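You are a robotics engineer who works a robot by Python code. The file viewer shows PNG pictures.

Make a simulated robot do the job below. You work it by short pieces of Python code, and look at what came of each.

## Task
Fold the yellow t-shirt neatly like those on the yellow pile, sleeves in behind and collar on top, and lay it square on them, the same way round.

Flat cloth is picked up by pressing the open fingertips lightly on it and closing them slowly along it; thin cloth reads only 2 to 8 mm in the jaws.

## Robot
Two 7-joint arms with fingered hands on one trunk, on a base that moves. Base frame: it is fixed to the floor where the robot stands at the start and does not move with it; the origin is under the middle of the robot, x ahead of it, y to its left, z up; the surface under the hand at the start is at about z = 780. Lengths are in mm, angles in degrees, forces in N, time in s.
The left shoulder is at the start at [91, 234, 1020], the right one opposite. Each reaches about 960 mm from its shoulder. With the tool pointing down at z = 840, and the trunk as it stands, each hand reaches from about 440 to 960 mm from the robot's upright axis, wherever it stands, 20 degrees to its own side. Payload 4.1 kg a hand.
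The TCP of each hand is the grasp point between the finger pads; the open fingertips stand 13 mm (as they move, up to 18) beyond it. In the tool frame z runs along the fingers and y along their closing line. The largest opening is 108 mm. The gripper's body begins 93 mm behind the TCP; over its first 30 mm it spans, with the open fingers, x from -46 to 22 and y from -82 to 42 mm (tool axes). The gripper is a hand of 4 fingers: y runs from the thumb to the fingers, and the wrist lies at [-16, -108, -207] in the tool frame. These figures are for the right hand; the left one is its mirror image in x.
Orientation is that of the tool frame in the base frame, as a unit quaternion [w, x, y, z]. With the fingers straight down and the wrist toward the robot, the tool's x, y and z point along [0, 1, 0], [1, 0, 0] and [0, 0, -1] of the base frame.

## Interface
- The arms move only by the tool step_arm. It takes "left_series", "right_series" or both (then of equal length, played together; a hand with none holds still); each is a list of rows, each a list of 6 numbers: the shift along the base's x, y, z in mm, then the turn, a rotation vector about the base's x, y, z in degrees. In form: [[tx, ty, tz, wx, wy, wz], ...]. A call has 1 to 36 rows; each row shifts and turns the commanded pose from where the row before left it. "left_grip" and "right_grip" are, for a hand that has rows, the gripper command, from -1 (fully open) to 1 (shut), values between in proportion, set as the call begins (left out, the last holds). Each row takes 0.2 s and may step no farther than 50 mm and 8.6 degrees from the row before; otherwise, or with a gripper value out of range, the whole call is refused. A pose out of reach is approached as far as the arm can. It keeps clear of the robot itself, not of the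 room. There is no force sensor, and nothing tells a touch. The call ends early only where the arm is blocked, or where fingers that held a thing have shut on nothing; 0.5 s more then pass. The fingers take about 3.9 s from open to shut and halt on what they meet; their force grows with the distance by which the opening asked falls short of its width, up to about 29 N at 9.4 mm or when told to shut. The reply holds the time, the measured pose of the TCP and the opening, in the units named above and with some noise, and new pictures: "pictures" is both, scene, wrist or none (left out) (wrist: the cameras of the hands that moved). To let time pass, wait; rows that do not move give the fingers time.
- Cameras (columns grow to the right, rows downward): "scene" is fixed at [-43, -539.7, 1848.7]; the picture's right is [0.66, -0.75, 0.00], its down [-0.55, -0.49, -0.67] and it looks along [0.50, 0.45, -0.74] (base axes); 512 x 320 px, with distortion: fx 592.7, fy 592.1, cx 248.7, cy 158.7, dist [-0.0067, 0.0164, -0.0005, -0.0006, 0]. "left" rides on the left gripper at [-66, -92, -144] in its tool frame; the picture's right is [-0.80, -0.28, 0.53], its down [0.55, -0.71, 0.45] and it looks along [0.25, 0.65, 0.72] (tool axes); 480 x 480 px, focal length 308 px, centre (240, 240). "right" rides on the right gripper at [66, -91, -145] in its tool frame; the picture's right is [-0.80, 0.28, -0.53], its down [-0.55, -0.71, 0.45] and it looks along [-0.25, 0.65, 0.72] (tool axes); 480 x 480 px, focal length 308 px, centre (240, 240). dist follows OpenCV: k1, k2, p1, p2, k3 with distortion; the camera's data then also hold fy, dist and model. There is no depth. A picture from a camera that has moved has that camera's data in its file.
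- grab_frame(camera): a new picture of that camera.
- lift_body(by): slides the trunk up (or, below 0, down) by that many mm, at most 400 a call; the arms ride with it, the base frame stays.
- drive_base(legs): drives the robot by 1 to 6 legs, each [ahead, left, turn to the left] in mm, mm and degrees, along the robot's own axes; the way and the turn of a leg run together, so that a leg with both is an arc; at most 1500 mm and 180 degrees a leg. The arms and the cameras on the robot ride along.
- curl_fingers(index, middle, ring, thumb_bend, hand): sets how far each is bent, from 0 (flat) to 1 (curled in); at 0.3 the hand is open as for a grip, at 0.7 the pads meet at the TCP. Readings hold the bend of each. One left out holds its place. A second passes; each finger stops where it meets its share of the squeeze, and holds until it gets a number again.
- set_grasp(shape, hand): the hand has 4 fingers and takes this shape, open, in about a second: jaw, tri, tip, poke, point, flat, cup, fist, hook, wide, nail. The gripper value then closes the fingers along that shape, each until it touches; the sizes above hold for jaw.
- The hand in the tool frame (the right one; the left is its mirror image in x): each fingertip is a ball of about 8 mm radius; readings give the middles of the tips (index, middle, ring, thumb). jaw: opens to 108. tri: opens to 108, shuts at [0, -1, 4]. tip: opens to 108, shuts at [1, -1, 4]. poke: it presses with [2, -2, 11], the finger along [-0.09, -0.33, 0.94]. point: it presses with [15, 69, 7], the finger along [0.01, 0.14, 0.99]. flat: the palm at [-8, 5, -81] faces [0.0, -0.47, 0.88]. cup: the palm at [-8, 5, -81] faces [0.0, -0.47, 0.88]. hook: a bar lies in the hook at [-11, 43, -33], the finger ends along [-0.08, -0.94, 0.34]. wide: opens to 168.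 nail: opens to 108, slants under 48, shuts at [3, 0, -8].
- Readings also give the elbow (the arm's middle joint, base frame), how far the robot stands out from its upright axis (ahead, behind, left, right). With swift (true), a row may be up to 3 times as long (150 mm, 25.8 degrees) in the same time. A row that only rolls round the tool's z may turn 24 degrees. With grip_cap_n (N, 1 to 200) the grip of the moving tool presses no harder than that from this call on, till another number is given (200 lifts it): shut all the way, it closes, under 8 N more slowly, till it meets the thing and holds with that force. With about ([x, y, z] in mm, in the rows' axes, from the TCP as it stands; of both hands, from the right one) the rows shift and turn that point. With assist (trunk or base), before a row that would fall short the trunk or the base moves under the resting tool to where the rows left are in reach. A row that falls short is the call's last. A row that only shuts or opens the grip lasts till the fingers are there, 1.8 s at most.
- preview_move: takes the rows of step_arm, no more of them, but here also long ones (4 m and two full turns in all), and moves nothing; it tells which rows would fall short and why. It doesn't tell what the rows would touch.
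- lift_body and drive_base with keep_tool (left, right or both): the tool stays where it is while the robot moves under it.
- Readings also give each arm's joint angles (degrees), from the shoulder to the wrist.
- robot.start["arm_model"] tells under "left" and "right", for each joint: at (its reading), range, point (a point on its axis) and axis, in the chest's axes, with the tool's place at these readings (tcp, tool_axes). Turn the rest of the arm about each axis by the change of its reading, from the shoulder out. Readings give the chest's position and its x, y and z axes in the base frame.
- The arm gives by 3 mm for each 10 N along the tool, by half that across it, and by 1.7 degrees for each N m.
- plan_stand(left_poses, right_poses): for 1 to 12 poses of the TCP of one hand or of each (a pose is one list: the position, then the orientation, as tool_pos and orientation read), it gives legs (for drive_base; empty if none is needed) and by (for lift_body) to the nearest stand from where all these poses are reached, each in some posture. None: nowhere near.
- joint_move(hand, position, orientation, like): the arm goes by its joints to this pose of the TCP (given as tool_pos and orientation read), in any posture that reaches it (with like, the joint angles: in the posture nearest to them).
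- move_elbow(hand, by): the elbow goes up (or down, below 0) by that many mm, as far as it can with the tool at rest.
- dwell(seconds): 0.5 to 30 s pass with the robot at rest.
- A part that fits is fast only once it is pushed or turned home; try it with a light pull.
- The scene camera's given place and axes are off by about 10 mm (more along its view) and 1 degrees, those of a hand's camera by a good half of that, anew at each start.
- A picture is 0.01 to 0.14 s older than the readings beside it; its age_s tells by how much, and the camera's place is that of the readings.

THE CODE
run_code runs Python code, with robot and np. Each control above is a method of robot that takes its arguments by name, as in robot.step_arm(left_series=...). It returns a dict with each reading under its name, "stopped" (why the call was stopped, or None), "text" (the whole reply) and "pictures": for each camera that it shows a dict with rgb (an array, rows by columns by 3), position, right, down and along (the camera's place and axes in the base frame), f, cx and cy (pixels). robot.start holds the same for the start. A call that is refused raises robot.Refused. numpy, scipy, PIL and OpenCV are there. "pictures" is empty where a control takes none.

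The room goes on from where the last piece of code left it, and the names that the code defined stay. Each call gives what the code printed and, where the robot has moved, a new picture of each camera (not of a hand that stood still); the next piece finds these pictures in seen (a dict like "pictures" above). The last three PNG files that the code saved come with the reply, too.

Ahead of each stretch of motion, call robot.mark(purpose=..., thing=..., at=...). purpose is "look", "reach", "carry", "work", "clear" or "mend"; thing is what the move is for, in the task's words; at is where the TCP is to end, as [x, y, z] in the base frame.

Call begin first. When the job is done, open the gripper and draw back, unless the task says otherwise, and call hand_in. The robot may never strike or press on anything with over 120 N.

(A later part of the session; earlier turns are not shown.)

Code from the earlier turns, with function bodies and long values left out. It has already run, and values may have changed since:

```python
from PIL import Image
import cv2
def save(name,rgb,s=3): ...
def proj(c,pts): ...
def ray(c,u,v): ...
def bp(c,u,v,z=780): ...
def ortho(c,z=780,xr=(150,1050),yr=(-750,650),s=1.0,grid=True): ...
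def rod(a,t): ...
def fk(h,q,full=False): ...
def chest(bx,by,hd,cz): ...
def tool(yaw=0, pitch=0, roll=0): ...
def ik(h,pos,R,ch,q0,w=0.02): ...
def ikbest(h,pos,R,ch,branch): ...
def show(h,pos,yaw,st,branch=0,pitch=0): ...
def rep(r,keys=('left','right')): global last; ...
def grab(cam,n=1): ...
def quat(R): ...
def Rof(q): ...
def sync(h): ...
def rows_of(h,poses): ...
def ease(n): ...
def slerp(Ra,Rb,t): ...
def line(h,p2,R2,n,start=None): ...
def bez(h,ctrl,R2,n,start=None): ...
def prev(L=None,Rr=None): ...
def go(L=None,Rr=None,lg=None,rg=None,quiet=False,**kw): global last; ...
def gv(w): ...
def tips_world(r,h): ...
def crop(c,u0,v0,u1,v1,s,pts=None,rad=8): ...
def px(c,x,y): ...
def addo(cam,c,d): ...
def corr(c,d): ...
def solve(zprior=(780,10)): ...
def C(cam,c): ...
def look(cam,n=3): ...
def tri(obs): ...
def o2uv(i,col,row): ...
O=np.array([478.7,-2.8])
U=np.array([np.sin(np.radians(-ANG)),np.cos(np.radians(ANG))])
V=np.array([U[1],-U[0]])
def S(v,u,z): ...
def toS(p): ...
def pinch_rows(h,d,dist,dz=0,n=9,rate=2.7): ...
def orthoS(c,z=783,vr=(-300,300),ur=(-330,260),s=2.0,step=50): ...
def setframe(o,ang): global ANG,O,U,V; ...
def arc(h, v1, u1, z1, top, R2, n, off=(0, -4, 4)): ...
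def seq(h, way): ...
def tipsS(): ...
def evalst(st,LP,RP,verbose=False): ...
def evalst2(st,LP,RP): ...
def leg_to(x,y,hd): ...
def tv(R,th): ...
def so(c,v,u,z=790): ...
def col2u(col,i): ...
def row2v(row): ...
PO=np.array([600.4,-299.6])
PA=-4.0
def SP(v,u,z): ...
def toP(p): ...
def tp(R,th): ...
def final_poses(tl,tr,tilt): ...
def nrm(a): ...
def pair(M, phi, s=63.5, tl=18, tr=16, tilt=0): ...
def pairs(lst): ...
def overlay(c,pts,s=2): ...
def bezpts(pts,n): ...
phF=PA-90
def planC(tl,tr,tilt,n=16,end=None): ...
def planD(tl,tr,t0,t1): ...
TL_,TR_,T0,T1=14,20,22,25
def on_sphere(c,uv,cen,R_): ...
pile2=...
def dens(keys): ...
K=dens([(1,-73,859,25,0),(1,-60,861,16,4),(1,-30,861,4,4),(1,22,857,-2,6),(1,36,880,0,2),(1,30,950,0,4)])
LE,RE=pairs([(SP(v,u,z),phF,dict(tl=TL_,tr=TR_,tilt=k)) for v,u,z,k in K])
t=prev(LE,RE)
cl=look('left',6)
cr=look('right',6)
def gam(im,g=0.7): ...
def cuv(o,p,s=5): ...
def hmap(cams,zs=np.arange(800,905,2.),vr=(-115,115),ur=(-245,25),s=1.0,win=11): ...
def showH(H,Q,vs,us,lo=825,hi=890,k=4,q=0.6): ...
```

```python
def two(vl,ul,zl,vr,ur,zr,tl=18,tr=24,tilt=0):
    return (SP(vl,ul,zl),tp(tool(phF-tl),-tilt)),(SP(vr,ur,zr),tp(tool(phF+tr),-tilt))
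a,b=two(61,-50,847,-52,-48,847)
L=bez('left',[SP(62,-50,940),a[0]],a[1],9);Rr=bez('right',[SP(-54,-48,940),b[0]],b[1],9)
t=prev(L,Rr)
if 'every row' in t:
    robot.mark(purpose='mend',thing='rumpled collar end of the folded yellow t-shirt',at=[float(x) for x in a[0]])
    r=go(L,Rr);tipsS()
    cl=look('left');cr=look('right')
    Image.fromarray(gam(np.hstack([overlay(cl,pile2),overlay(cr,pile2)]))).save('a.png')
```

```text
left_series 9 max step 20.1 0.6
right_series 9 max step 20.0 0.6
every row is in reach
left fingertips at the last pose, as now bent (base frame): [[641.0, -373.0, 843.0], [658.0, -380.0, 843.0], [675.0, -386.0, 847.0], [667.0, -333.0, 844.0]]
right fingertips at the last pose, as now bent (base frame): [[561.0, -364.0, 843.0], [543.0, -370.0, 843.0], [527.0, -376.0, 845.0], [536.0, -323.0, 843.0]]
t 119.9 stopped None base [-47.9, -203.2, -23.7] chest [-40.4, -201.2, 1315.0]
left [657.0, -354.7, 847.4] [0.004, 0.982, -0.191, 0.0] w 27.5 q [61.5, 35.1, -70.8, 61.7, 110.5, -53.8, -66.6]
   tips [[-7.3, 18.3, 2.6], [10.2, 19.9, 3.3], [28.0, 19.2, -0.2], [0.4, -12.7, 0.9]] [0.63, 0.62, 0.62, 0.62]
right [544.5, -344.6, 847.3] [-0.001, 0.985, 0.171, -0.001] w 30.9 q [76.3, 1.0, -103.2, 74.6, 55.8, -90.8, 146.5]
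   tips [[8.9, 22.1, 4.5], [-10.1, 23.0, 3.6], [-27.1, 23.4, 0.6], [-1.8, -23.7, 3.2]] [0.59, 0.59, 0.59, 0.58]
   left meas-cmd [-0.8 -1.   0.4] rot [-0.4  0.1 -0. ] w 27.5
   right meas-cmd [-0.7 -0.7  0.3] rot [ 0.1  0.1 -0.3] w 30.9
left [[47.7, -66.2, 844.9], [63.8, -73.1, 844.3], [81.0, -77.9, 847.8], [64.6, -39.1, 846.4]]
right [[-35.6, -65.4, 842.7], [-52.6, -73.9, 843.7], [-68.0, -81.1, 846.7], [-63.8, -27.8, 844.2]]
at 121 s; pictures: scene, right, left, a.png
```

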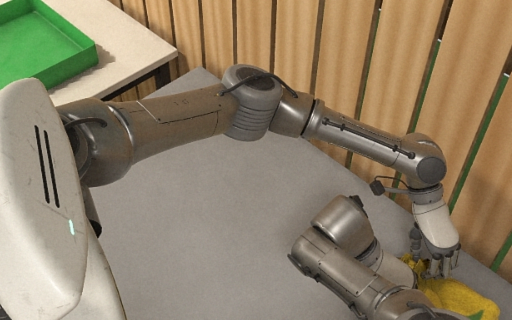

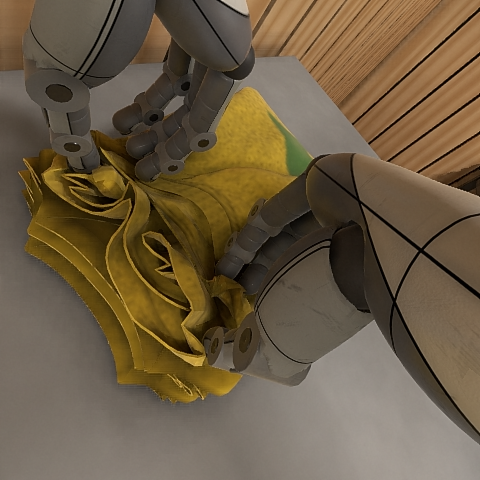

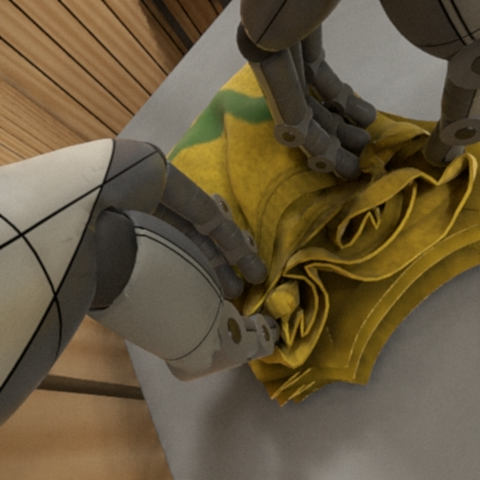

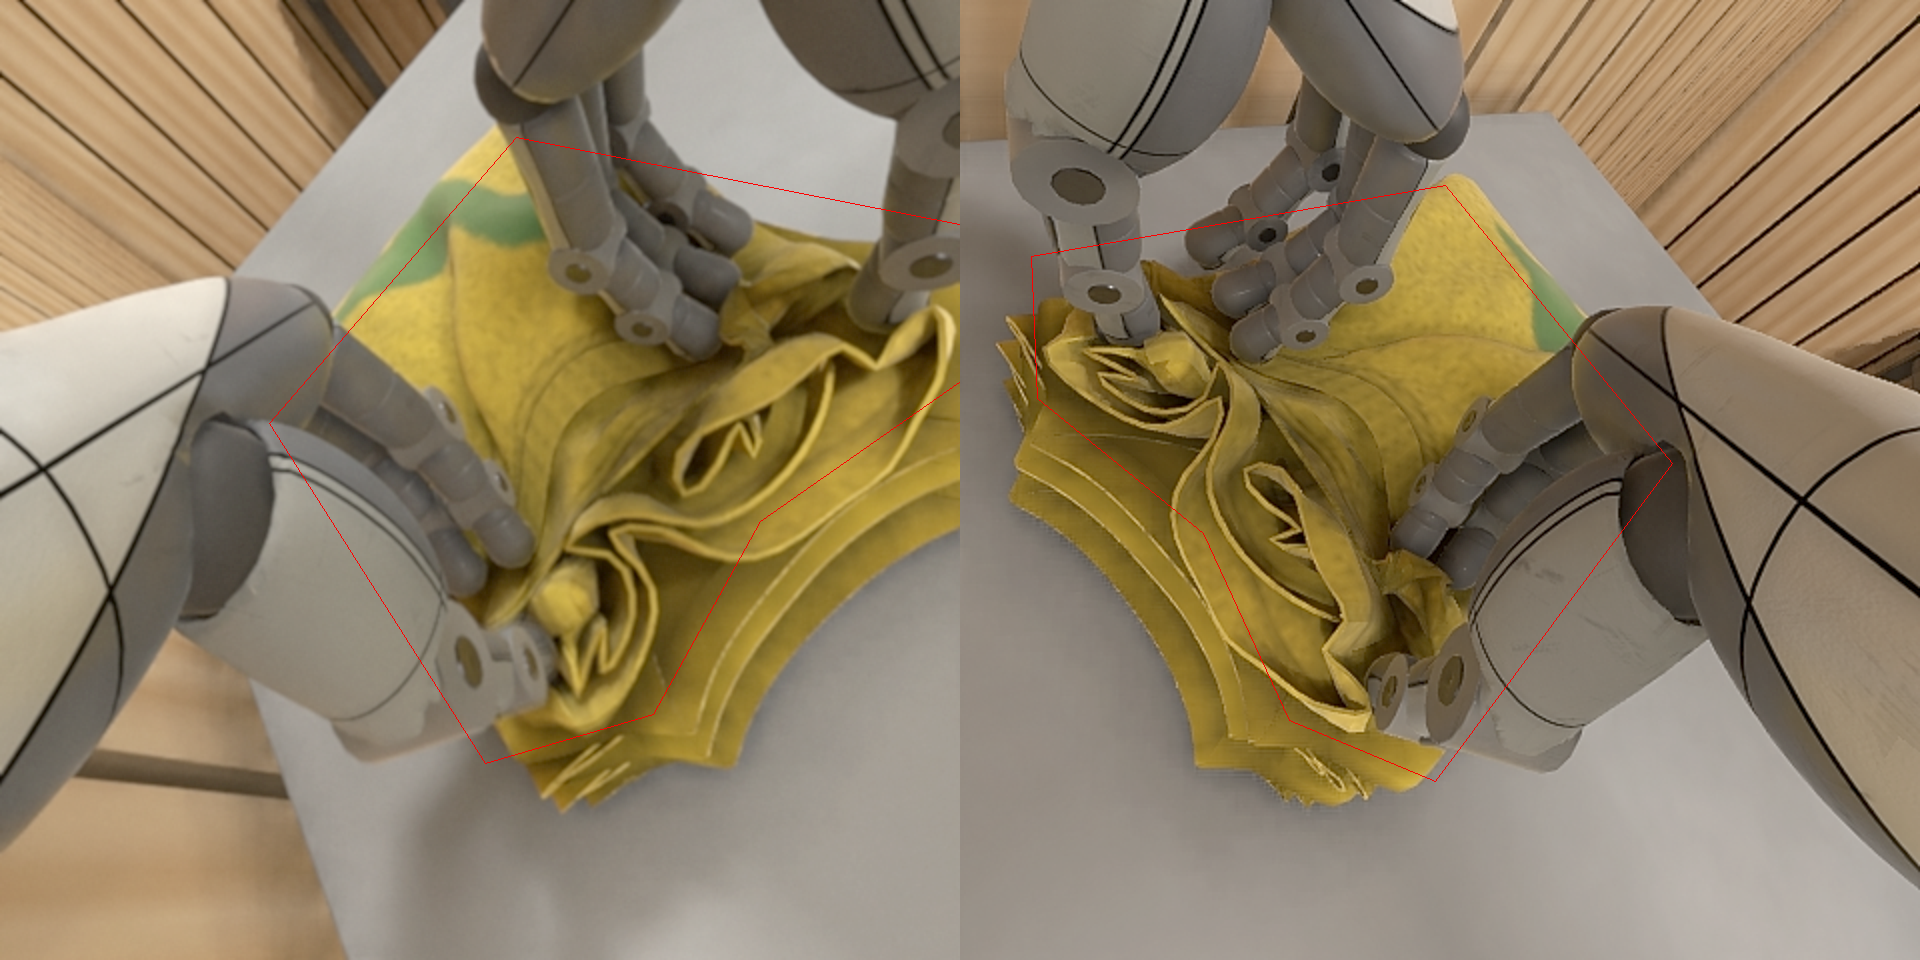

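```python
a,b=two(71,-46,846.5,-70,-45,845)
L=line('left',a[0],a[1],6);Rr=line('right',b[0],b[1],6)
t=prev(L,Rr)
if 'every row' in t:
    r=go(L,Rr);tipsS()
    cl=look('left');cr=look('right')
    Image.fromarray(gam(np.hstack([overlay(cl,pile2),overlay(cr,pile2)]))).save('a.png')
```

```text
left_series 6 max step 2.2 0.0
right_series 6 max step 3.7 0.0
every row is in reach
left fingertips at the last pose, as now bent (base frame): [[653.0, -365.0, 842.0], [670.0, -372.0, 842.0], [688.0, -375.0, 846.0], [674.0, -335.0, 843.0]]
right fingertips at the last pose, as now bent (base frame): [[543.0, -359.0, 841.0], [525.0, -366.0, 841.0], [510.0, -372.0, 843.0], [518.0, -319.0, 841.0]]
t 122.3 stopped None base [-47.9, -203.2, -23.7] chest [-40.4, -201.5, 1315.8]
left [667.2, -351.8, 846.5] [0.002, 0.981, -0.192, 0.001] w 21.4 q [61.7, 33.8, -69.9, 58.0, 110.9, -55.5, -69.0]
   tips [[-8.2, 19.1, 4.3], [10.3, 18.0, 4.4], [27.2, 13.6, -0.7], [-0.5, -18.6, 3.4]] [0.62, 0.62, 0.66, 0.62]
right [526.7, -341.4, 844.9] [0.0, 0.985, 0.175, -0.001] w 28.2 q [76.1, 2.0, -104.0, 79.0, 55.3, -91.8, 149.4]
   tips [[7.9, 19.4, 3.5], [-9.9, 20.0, 2.6], [-27.4, 18.3, 0.9], [-0.6, -16.6, 1.8]] [0.62, 0.61, 0.63, 0.62]
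   left meas-cmd [-0.8 -1.4  0. ] rot [-0.2 -0.1 -0.1] w 21.4
   right meas-cmd [-0.7 -1.8 -0.1] rot [-0.   0.1  0.1] w 28.2
left [[56.5, -63.0, 842.2], [74.5, -67.7, 842.2], [91.9, -68.8, 847.3], [75.6, -29.6, 843.0]]
right [[-55.5, -61.3, 841.4], [-71.5, -69.1, 842.3], [-88.1, -74.7, 844.0], [-77.9, -31.9, 843.1]]
at 123 s; pictures: scene, right, left, a.png
```

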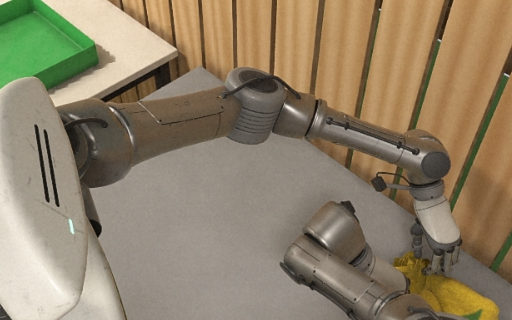

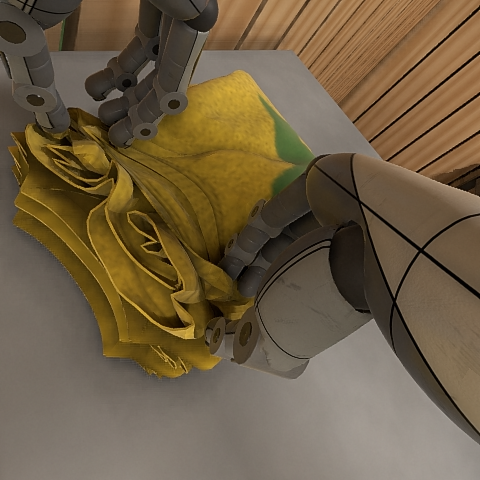

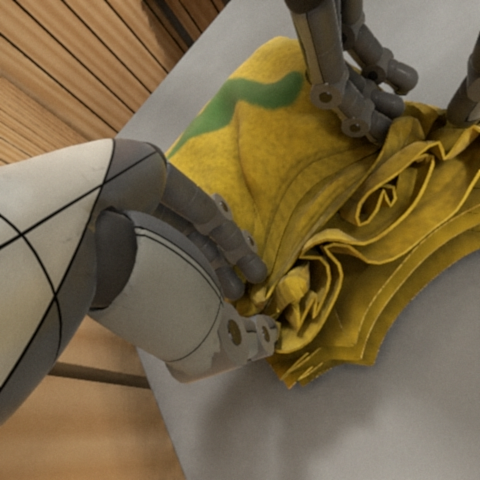

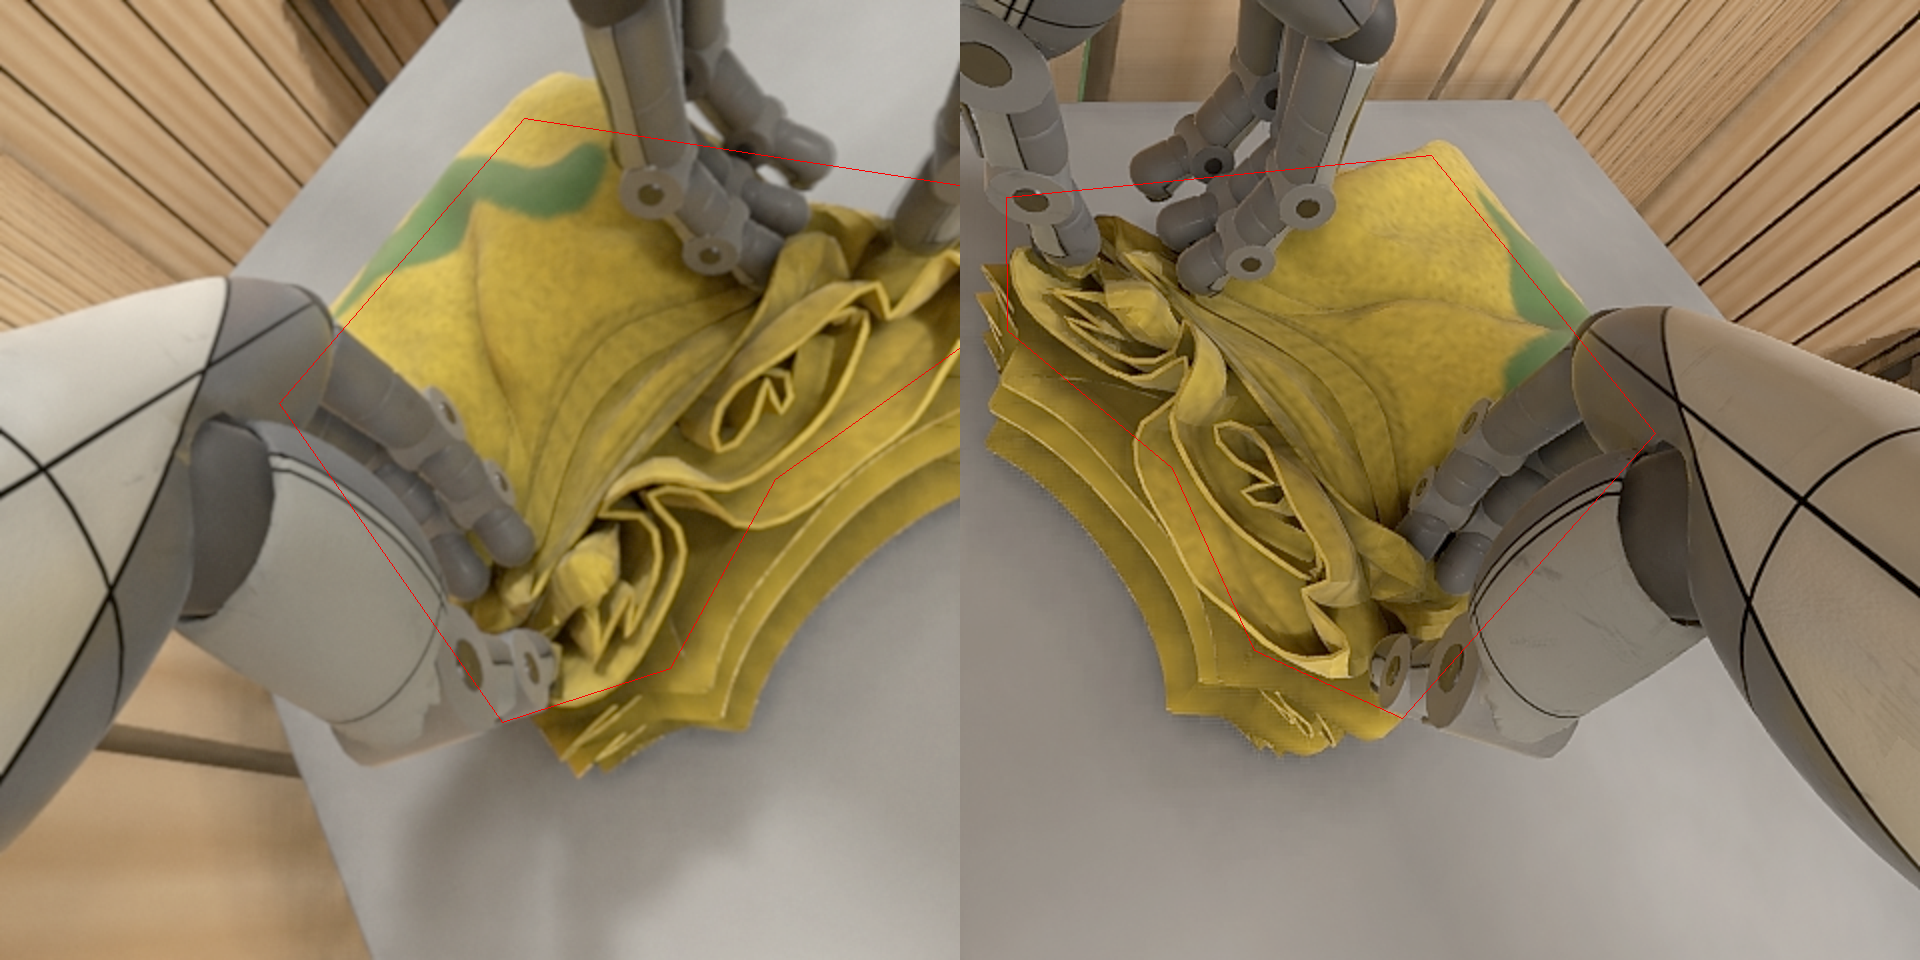

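```python
keys=[(-42,848.5,-5),(-37,850,-10),(-31,850.5,-12),(-25,850.5,-12),(-20,850.5,-12),(-16,850.5,-12)]
L=[two(70,u,z,-70,u,z,tilt=k)[0] for u,z,k in keys];Rr=[two(70,u,z,-69,u+1,z-1,tilt=k)[1] for u,z,k in keys]
t=prev(L,Rr)
if 'every row' in t:
    r=go(L,Rr,lg=gv(30),rg=gv(30),grip_cap_n=200);tipsS()
    cl=look('left');cr=look('right')
    Image.fromarray(gam(np.hstack([overlay(cl,pile2),overlay(cr,pile2)]))).save('a.png')
```

```text
left_series 6 max step 6.0 5.0
right_series 6 max step 6.0 5.0
every row is in reach
left fingertips at the last pose, as now bent (base frame): [[654.0, -335.0, 843.0], [671.0, -340.0, 842.0], [690.0, -343.0, 846.0], [675.0, -304.0, 851.0]]
right fingertips at the last pose, as now bent (base frame): [[545.0, -327.0, 842.0], [528.0, -332.0, 840.0], [510.0, -334.0, 843.0], [523.0, -293.0, 850.0]]
t 124.4 stopped None base [-47.9, -203.2, -23.7] chest [-40.3, -201.6, 1314.5]
left [668.4, -321.2, 849.9] [-0.102, 0.976, -0.19, -0.013] w 32.0 q [66.1, 34.8, -78.1, 60.5, 106.6, -58.6, -59.2]
   tips [[-8.7, 23.4, 4.1], [9.6, 23.2, 4.2], [27.0, 22.6, 0.5], [1.8, -23.9, 3.2]] [0.58, 0.59, 0.59, 0.58]
right [529.4, -311.2, 849.3] [-0.1, 0.979, 0.174, 0.026] w 31.3 q [74.9, 5.5, -99.5, 83.2, 54.7, -84.8, 150.7]
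   tips [[7.7, 22.8, 3.8], [-9.6, 23.3, 3.9], [-27.0, 22.8, 1.3], [-1.3, -23.5, 2.9]] [0.59, 0.59, 0.59, 0.58]
   left meas-cmd [-0.7 -0.8 -0.6] rot [-0.2  0.1 -0. ] w 32.0
   right meas-cmd [-1.1 -1.4 -0.2] rot [-0.1 -0.1  0.1] w 31.3
left [[53.8, -35.1, 841.9], [71.3, -40.4, 840.7], [88.0, -45.9, 843.3], [78.5, 5.6, 851.3]]
right [[-53.7, -33.0, 842.0], [-69.2, -40.4, 840.3], [-85.3, -47.4, 841.5], [-80.8, 4.5, 850.7]]
at 126 s; pictures: scene, right, left, a.png
```

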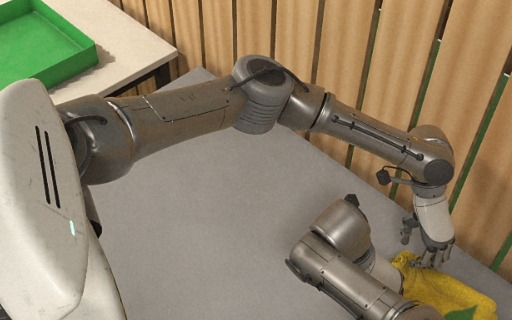

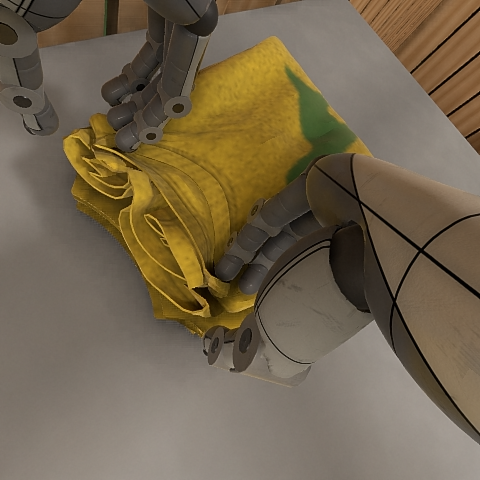

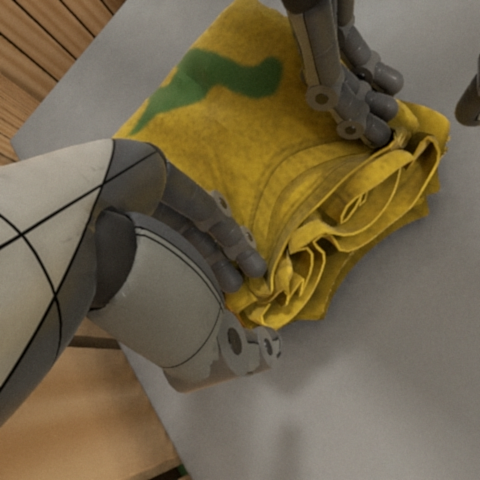

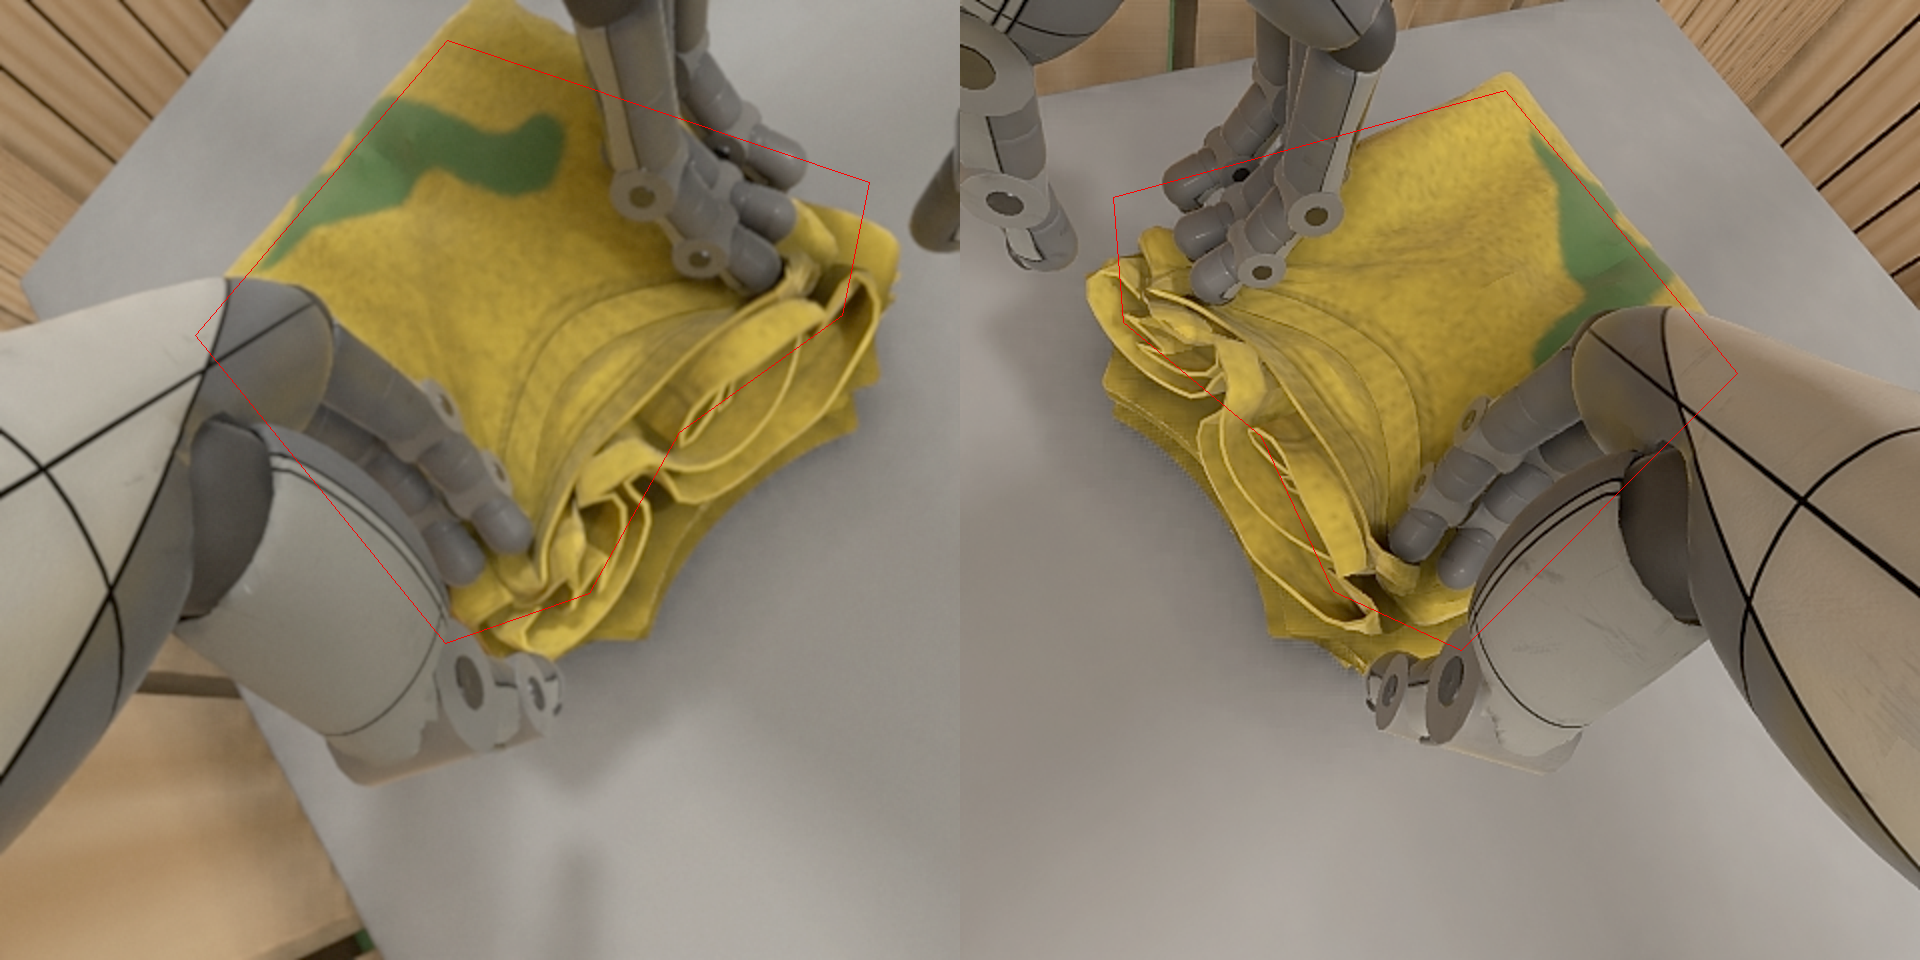

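```python
cs_=look('scene');cl=look('left',5);cr=look('right',5)
Image.fromarray(gam(np.hstack([orthoS(c,z=850,vr=(-120,120),ur=(-250,30),s=3.2,step=25) for c in (cl,cr)]))).save('a.png')
Image.fromarray(showH(*hmap([cl,cr]))).save('b.png')
Image.fromarray(gam(orthoS(cs_,z=850,vr=(-120,120),ur=(-250,30),s=3.2,step=25))).save('c.png')
```

```text
at 126 s; pictures: a.png, b.png, c.png
```

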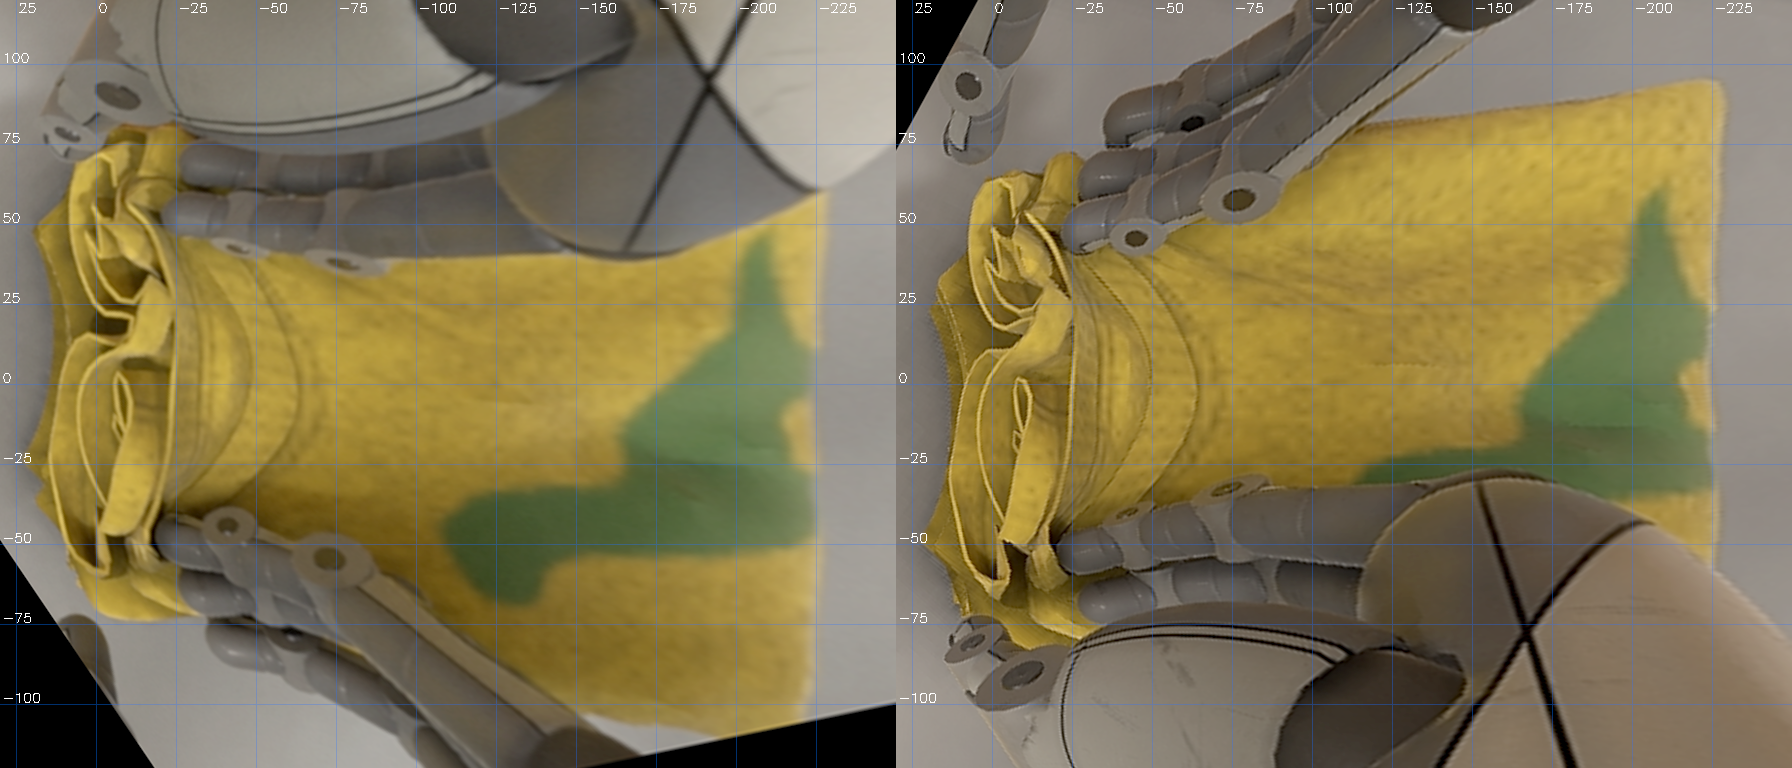

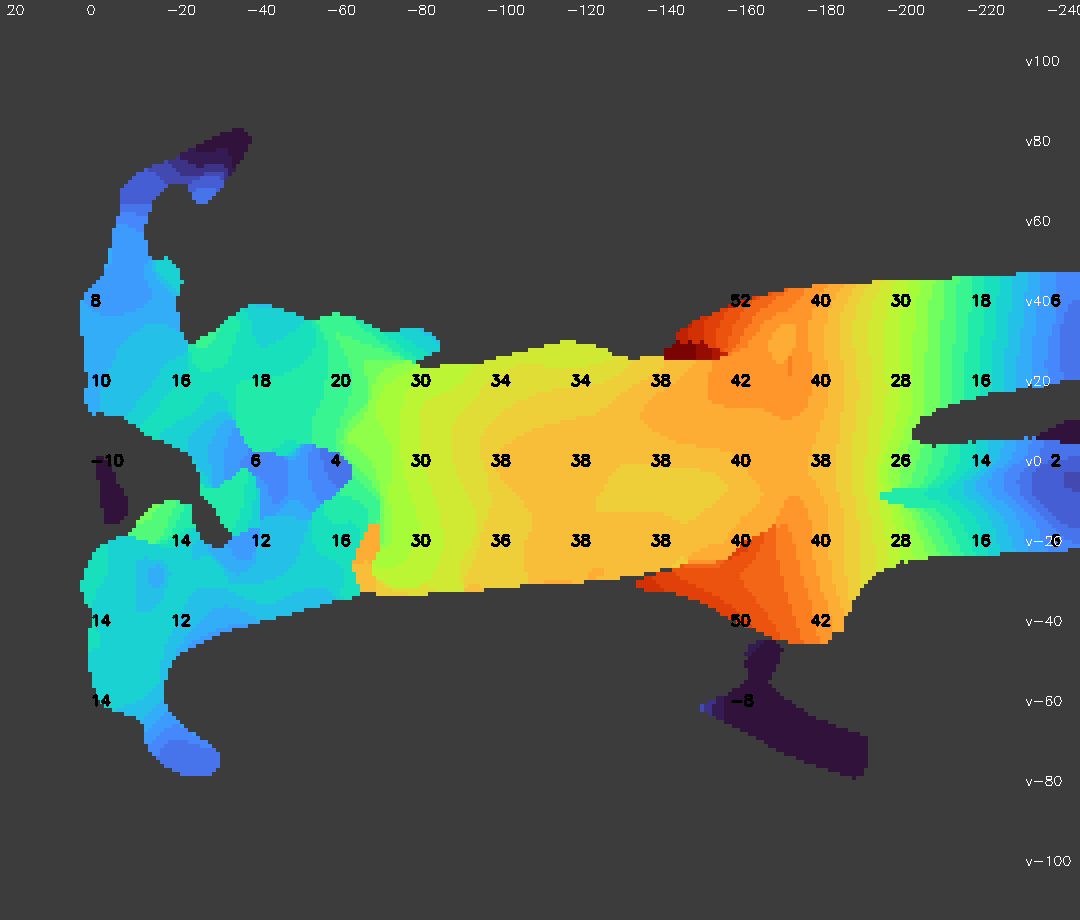

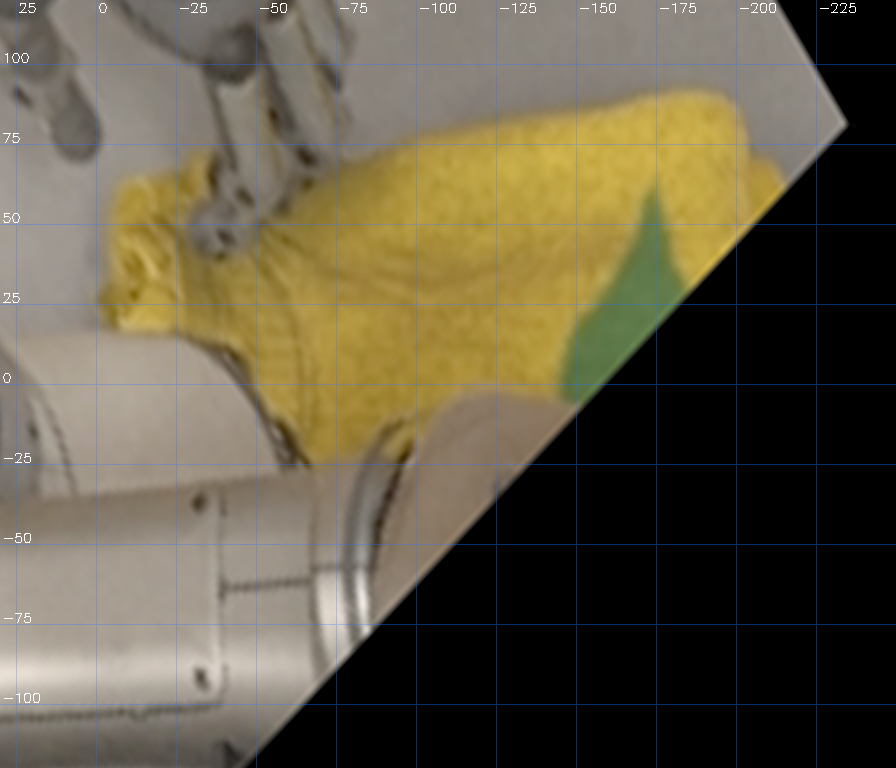

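```python
a,b=two(58,-150,900,-60,-150,900,tl=16,tr=22,tilt=-2)
L=bez('left',[SP(70,-12,905),SP(66,-60,915),a[0]],a[1],9);Rr=bez('right',[SP(-69,-11,905),SP(-66,-60,915),b[0]],b[1],9)
t=prev(L,Rr)
if 'every row' in t:
    robot.mark(purpose='work',thing='press the fold of the yellow t-shirt flat',at=[float(x) for x in SP(58,-150,848)])
    r=go(L[:4],Rr[:4]);tipsS()
    cs_=look('scene');cl=look('left',5);cr=look('right',5)
    Image.fromarray(gam(np.hstack([orthoS(c,z=850,vr=(-120,120),ur=(-250,30),s=3.2,step=25) for c in (cl,cr)]))).save('a.png')
    Image.fromarray(showH(*hmap([cl,cr]))).save('b.png')
```

```text
left_series 9 max step 23.4 1.4
right_series 9 max step 23.6 1.4
every row is in reach
left fingertips at the last pose, as now bent (base frame): [[631.0, -471.0, 895.0], [649.0, -479.0, 894.0], [666.0, -485.0, 899.0], [656.0, -432.0, 898.0]]
right fingertips at the last pose, as now bent (base frame): [[544.0, -465.0, 895.0], [527.0, -471.0, 895.0], [511.0, -476.0, 897.0], [522.0, -425.0, 897.0]]
t 126.9 stopped None base [-48.0, -203.2, -23.7] chest [-40.1, -201.7, 1314.7]
left [662.1, -359.2, 903.1] [-0.068, 0.981, -0.184, -0.007] w 31.3 q [68.7, 36.7, -75.5, 66.8, 106.6, -58.1, -53.8]
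   tips [[-9.5, 23.5, 3.8], [9.6, 23.2, 4.8], [27.0, 22.6, 0.5], [1.8, -23.9, 3.2]] [0.59, 0.58, 0.59, 0.58]
right [530.0, -349.0, 902.8] [-0.067, 0.984, 0.165, 0.017] w 31.6 q [79.2, 10.8, -97.1, 90.2, 58.0, -91.0, 150.5]
   tips [[7.7, 22.8, 3.8], [-9.6, 23.3, 3.9], [-27.0, 22.8, 1.3], [-1.3, -23.5, 2.9]] [0.59, 0.59, 0.59, 0.58]
   left meas-cmd [-0.7 -0.5 -0.1] rot [ 0.1 -0.1 -0.1] w 31.3
   right meas-cmd [-0.5 -0.4 -0.2] rot [ 0.2 -0.1 -0.1] w 31.6
left [[49.7, -74.1, 896.6], [68.0, -79.3, 894.9], [84.8, -84.4, 898.6], [74.5, -32.6, 903.0]]
right [[-50.8, -71.5, 896.6], [-66.5, -78.6, 895.5], [-82.7, -85.3, 897.1], [-77.2, -32.9, 902.8]]
at 127 s; pictures: scene, right, left, a.png, b.png
```

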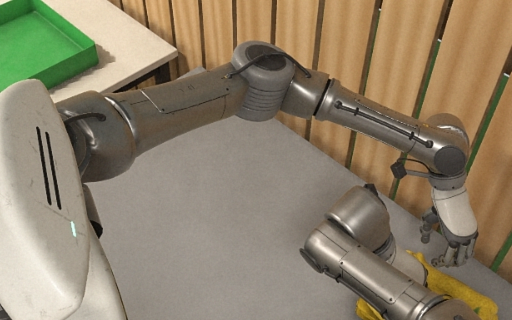

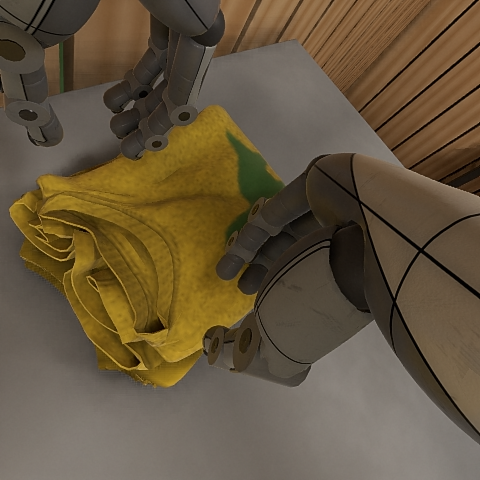

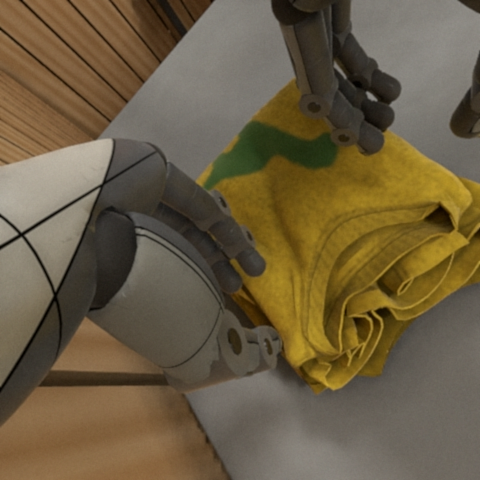

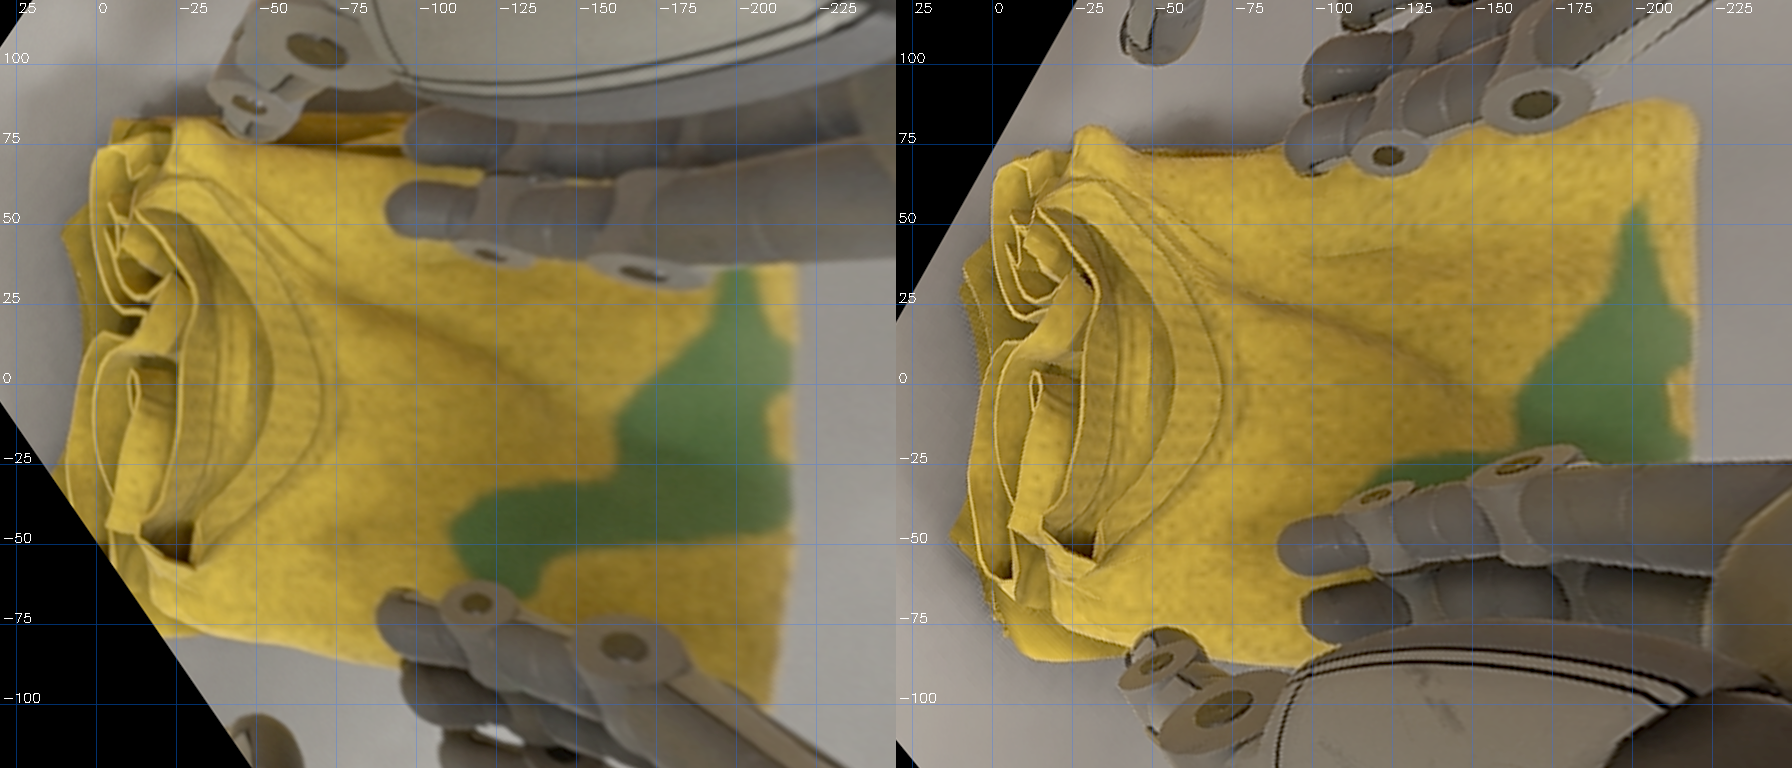

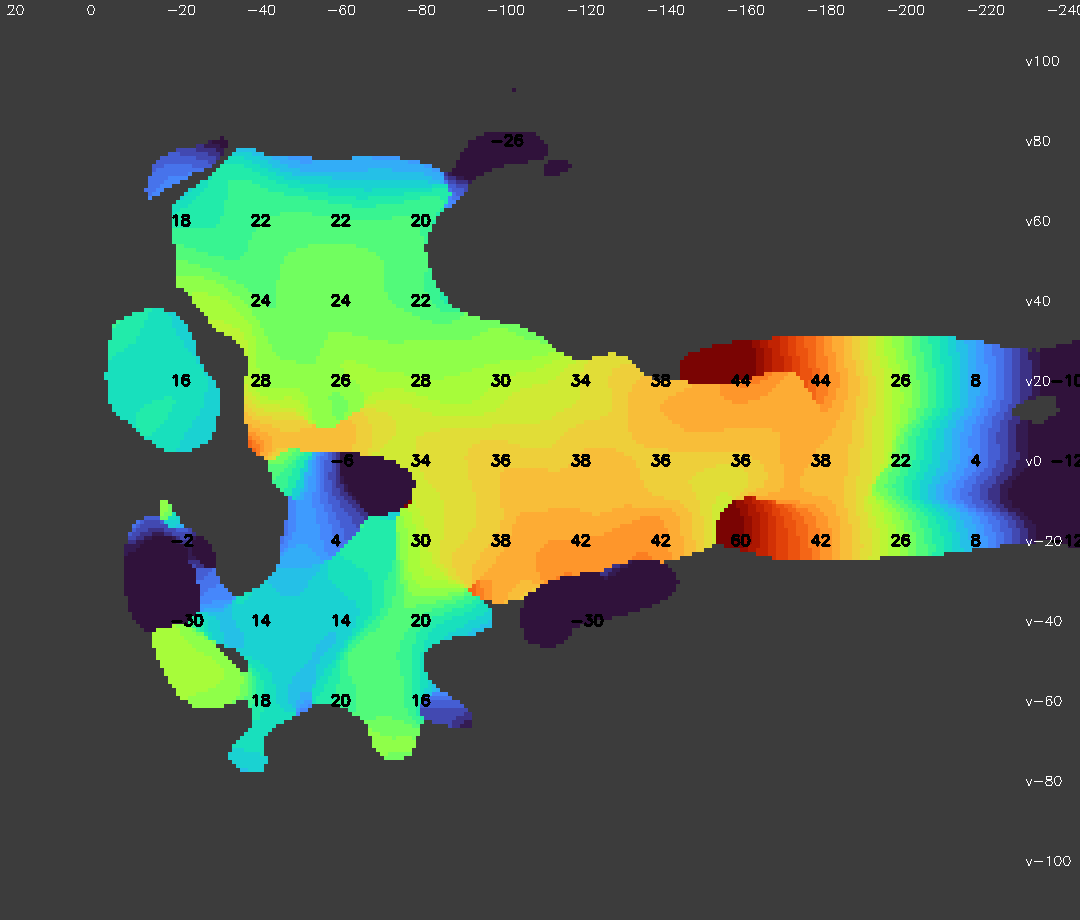

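```python
a,b=two(50,-145,849,-60,-145,849,tl=18,tr=24,tilt=0)
L=bez('left',[SP(52,-140,915),SP(50,-145,890),a[0]],a[1],9);Rr=bez('right',[SP(-61,-140,915),SP(-60,-145,890),b[0]],b[1],9)
t=prev(L,Rr)
if 'every row' in t:
    r=go(L,Rr,lg=gv(58),rg=gv(58));tipsS()
    cs_=look('scene');cl=look('left');cr=look('right')
    Image.fromarray(gam(orthoS(cs_,z=840,vr=(-120,120),ur=(-250,30),s=3.2,step=25))).save('c.png')
```

```text
left_series 9 max step 18.1 1.1
right_series 9 max step 18.0 1.1
every row is in reach
left fingertips at the last pose, as now bent (base frame): [[623.0, -466.0, 845.0], [640.0, -474.0, 844.0], [657.0, -480.0, 849.0], [649.0, -427.0, 846.0]]
right fingertips at the last pose, as now bent (base frame): [[545.0, -460.0, 845.0], [528.0, -466.0, 845.0], [512.0, -472.0, 847.0], [521.0, -420.0, 845.0]]
t 129.9 stopped None base [-48.0, -203.2, -23.7] chest [-40.7, -202.4, 1314.1]
left [639.2, -449.3, 848.7] [0.001, 0.982, -0.19, -0.001] w 57.5 q [65.6, 22.3, -70.3, 49.7, 108.0, -54.4, -64.3]
   tips [[-9.3, 36.2, 4.2], [10.4, 37.2, 3.3], [27.6, 36.1, 0.2], [4.6, -36.9, 3.0]] [0.49, 0.48, 0.49, 0.48]
right [529.5, -440.8, 848.6] [0.0, 0.985, 0.175, -0.001] w 57.8 q [75.9, 14.2, -105.2, 86.1, 52.2, -87.9, 146.6]
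   tips [[9.1, 37.0, 4.2], [-10.2, 37.1, 4.2], [-26.8, 37.6, 1.0], [-4.8, -37.4, 3.3]] [0.49, 0.48, 0.48, 0.48]
   left meas-cmd [-1.  -1.6 -0.3] rot [-0.1  0.1  0.1] w 57.5
   right meas-cmd [-0.9 -0.7 -0.4] rot [-0.   0.1  0.1] w 57.8
left [[29.2, -178.2, 844.6], [47.6, -185.2, 845.5], [64.3, -189.5, 848.5], [64.9, -112.9, 845.6]]
right [[-37.4, -175.8, 844.4], [-55.0, -183.8, 844.4], [-70.0, -191.1, 847.6], [-80.6, -113.6, 845.3]]
at 130 s; pictures: scene, right, left, c.png
```

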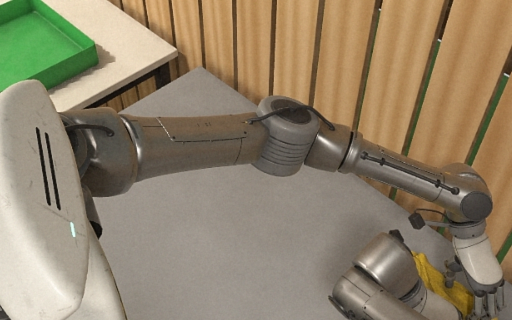

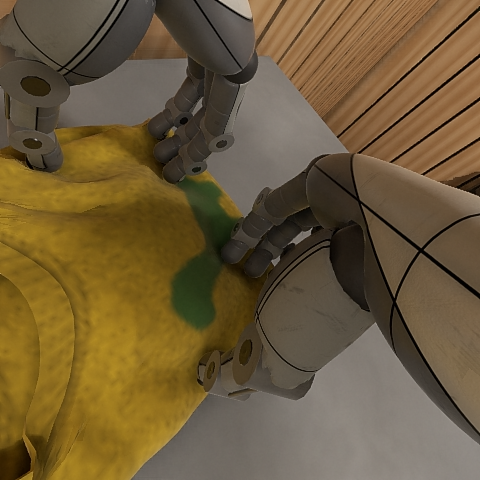

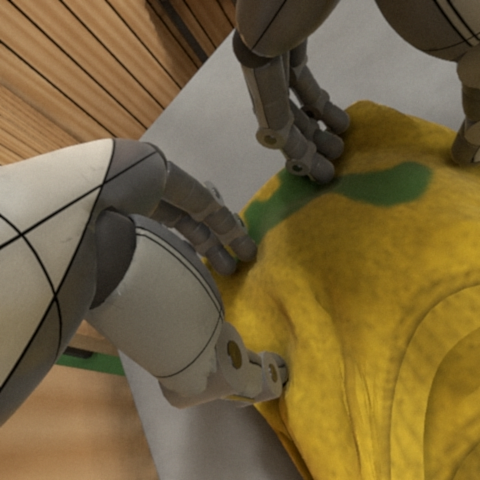

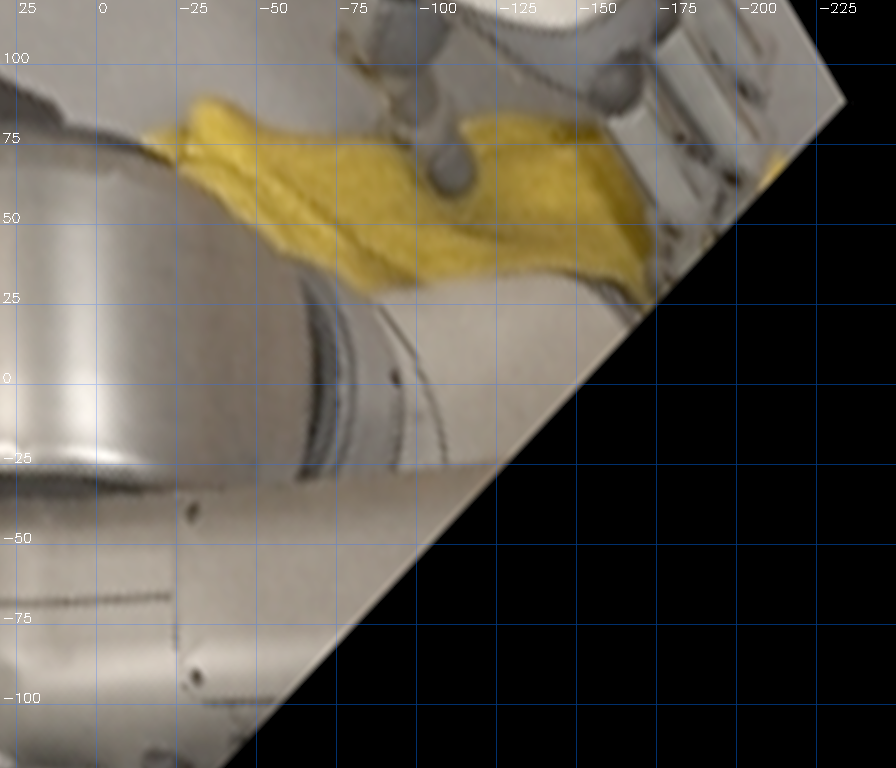

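```python
a,b=two(51,-150,844,-60,-150,844,tl=18,tr=24,tilt=0)
L=line('left',a[0],a[1],3);Rr=line('right',b[0],b[1],3)
r=go(L,Rr);tipsS()
```

```text
t 131.2 stopped None base [-47.9, -203.2, -23.7] chest [-40.8, -202.5, 1314.1]
left [640.6, -454.2, 843.8] [0.001, 0.982, -0.19, -0.002] w 58.1 q [65.8, 20.3, -69.4, 45.9, 108.1, -55.2, -66.3]
   tips [[-9.3, 36.2, 4.2], [10.4, 37.2, 3.3], [27.6, 36.1, 0.2], [4.2, -36.8, 3.0]] [0.49, 0.48, 0.49, 0.49]
right [529.5, -446.3, 843.3] [0.0, 0.985, 0.175, -0.001] w 58.1 q [75.4, 14.5, -105.5, 85.6, 51.7, -87.2, 146.3]
   tips [[9.2, 35.9, 3.6], [-10.2, 37.1, 4.2], [-26.8, 37.6, 1.0], [-4.8, -37.4, 3.3]] [0.49, 0.48, 0.48, 0.48]
   left meas-cmd [-0.2 -1.4 -0.2] rot [-0.1  0.2  0.1] w 58.1
   right meas-cmd [-0.6 -1.3 -0.7] rot [-0.   0.1  0.1] w 58.1
left [[30.9, -183.0, 839.7], [49.3, -190.0, 840.6], [66.1, -194.3, 843.6], [66.2, -117.7, 840.7]]
right [[-37.4, -180.3, 839.7], [-54.6, -189.3, 839.1], [-69.6, -196.6, 842.3], [-80.2, -119.1, 840.0]]
at 131 s; pictures: scene, right, left
```

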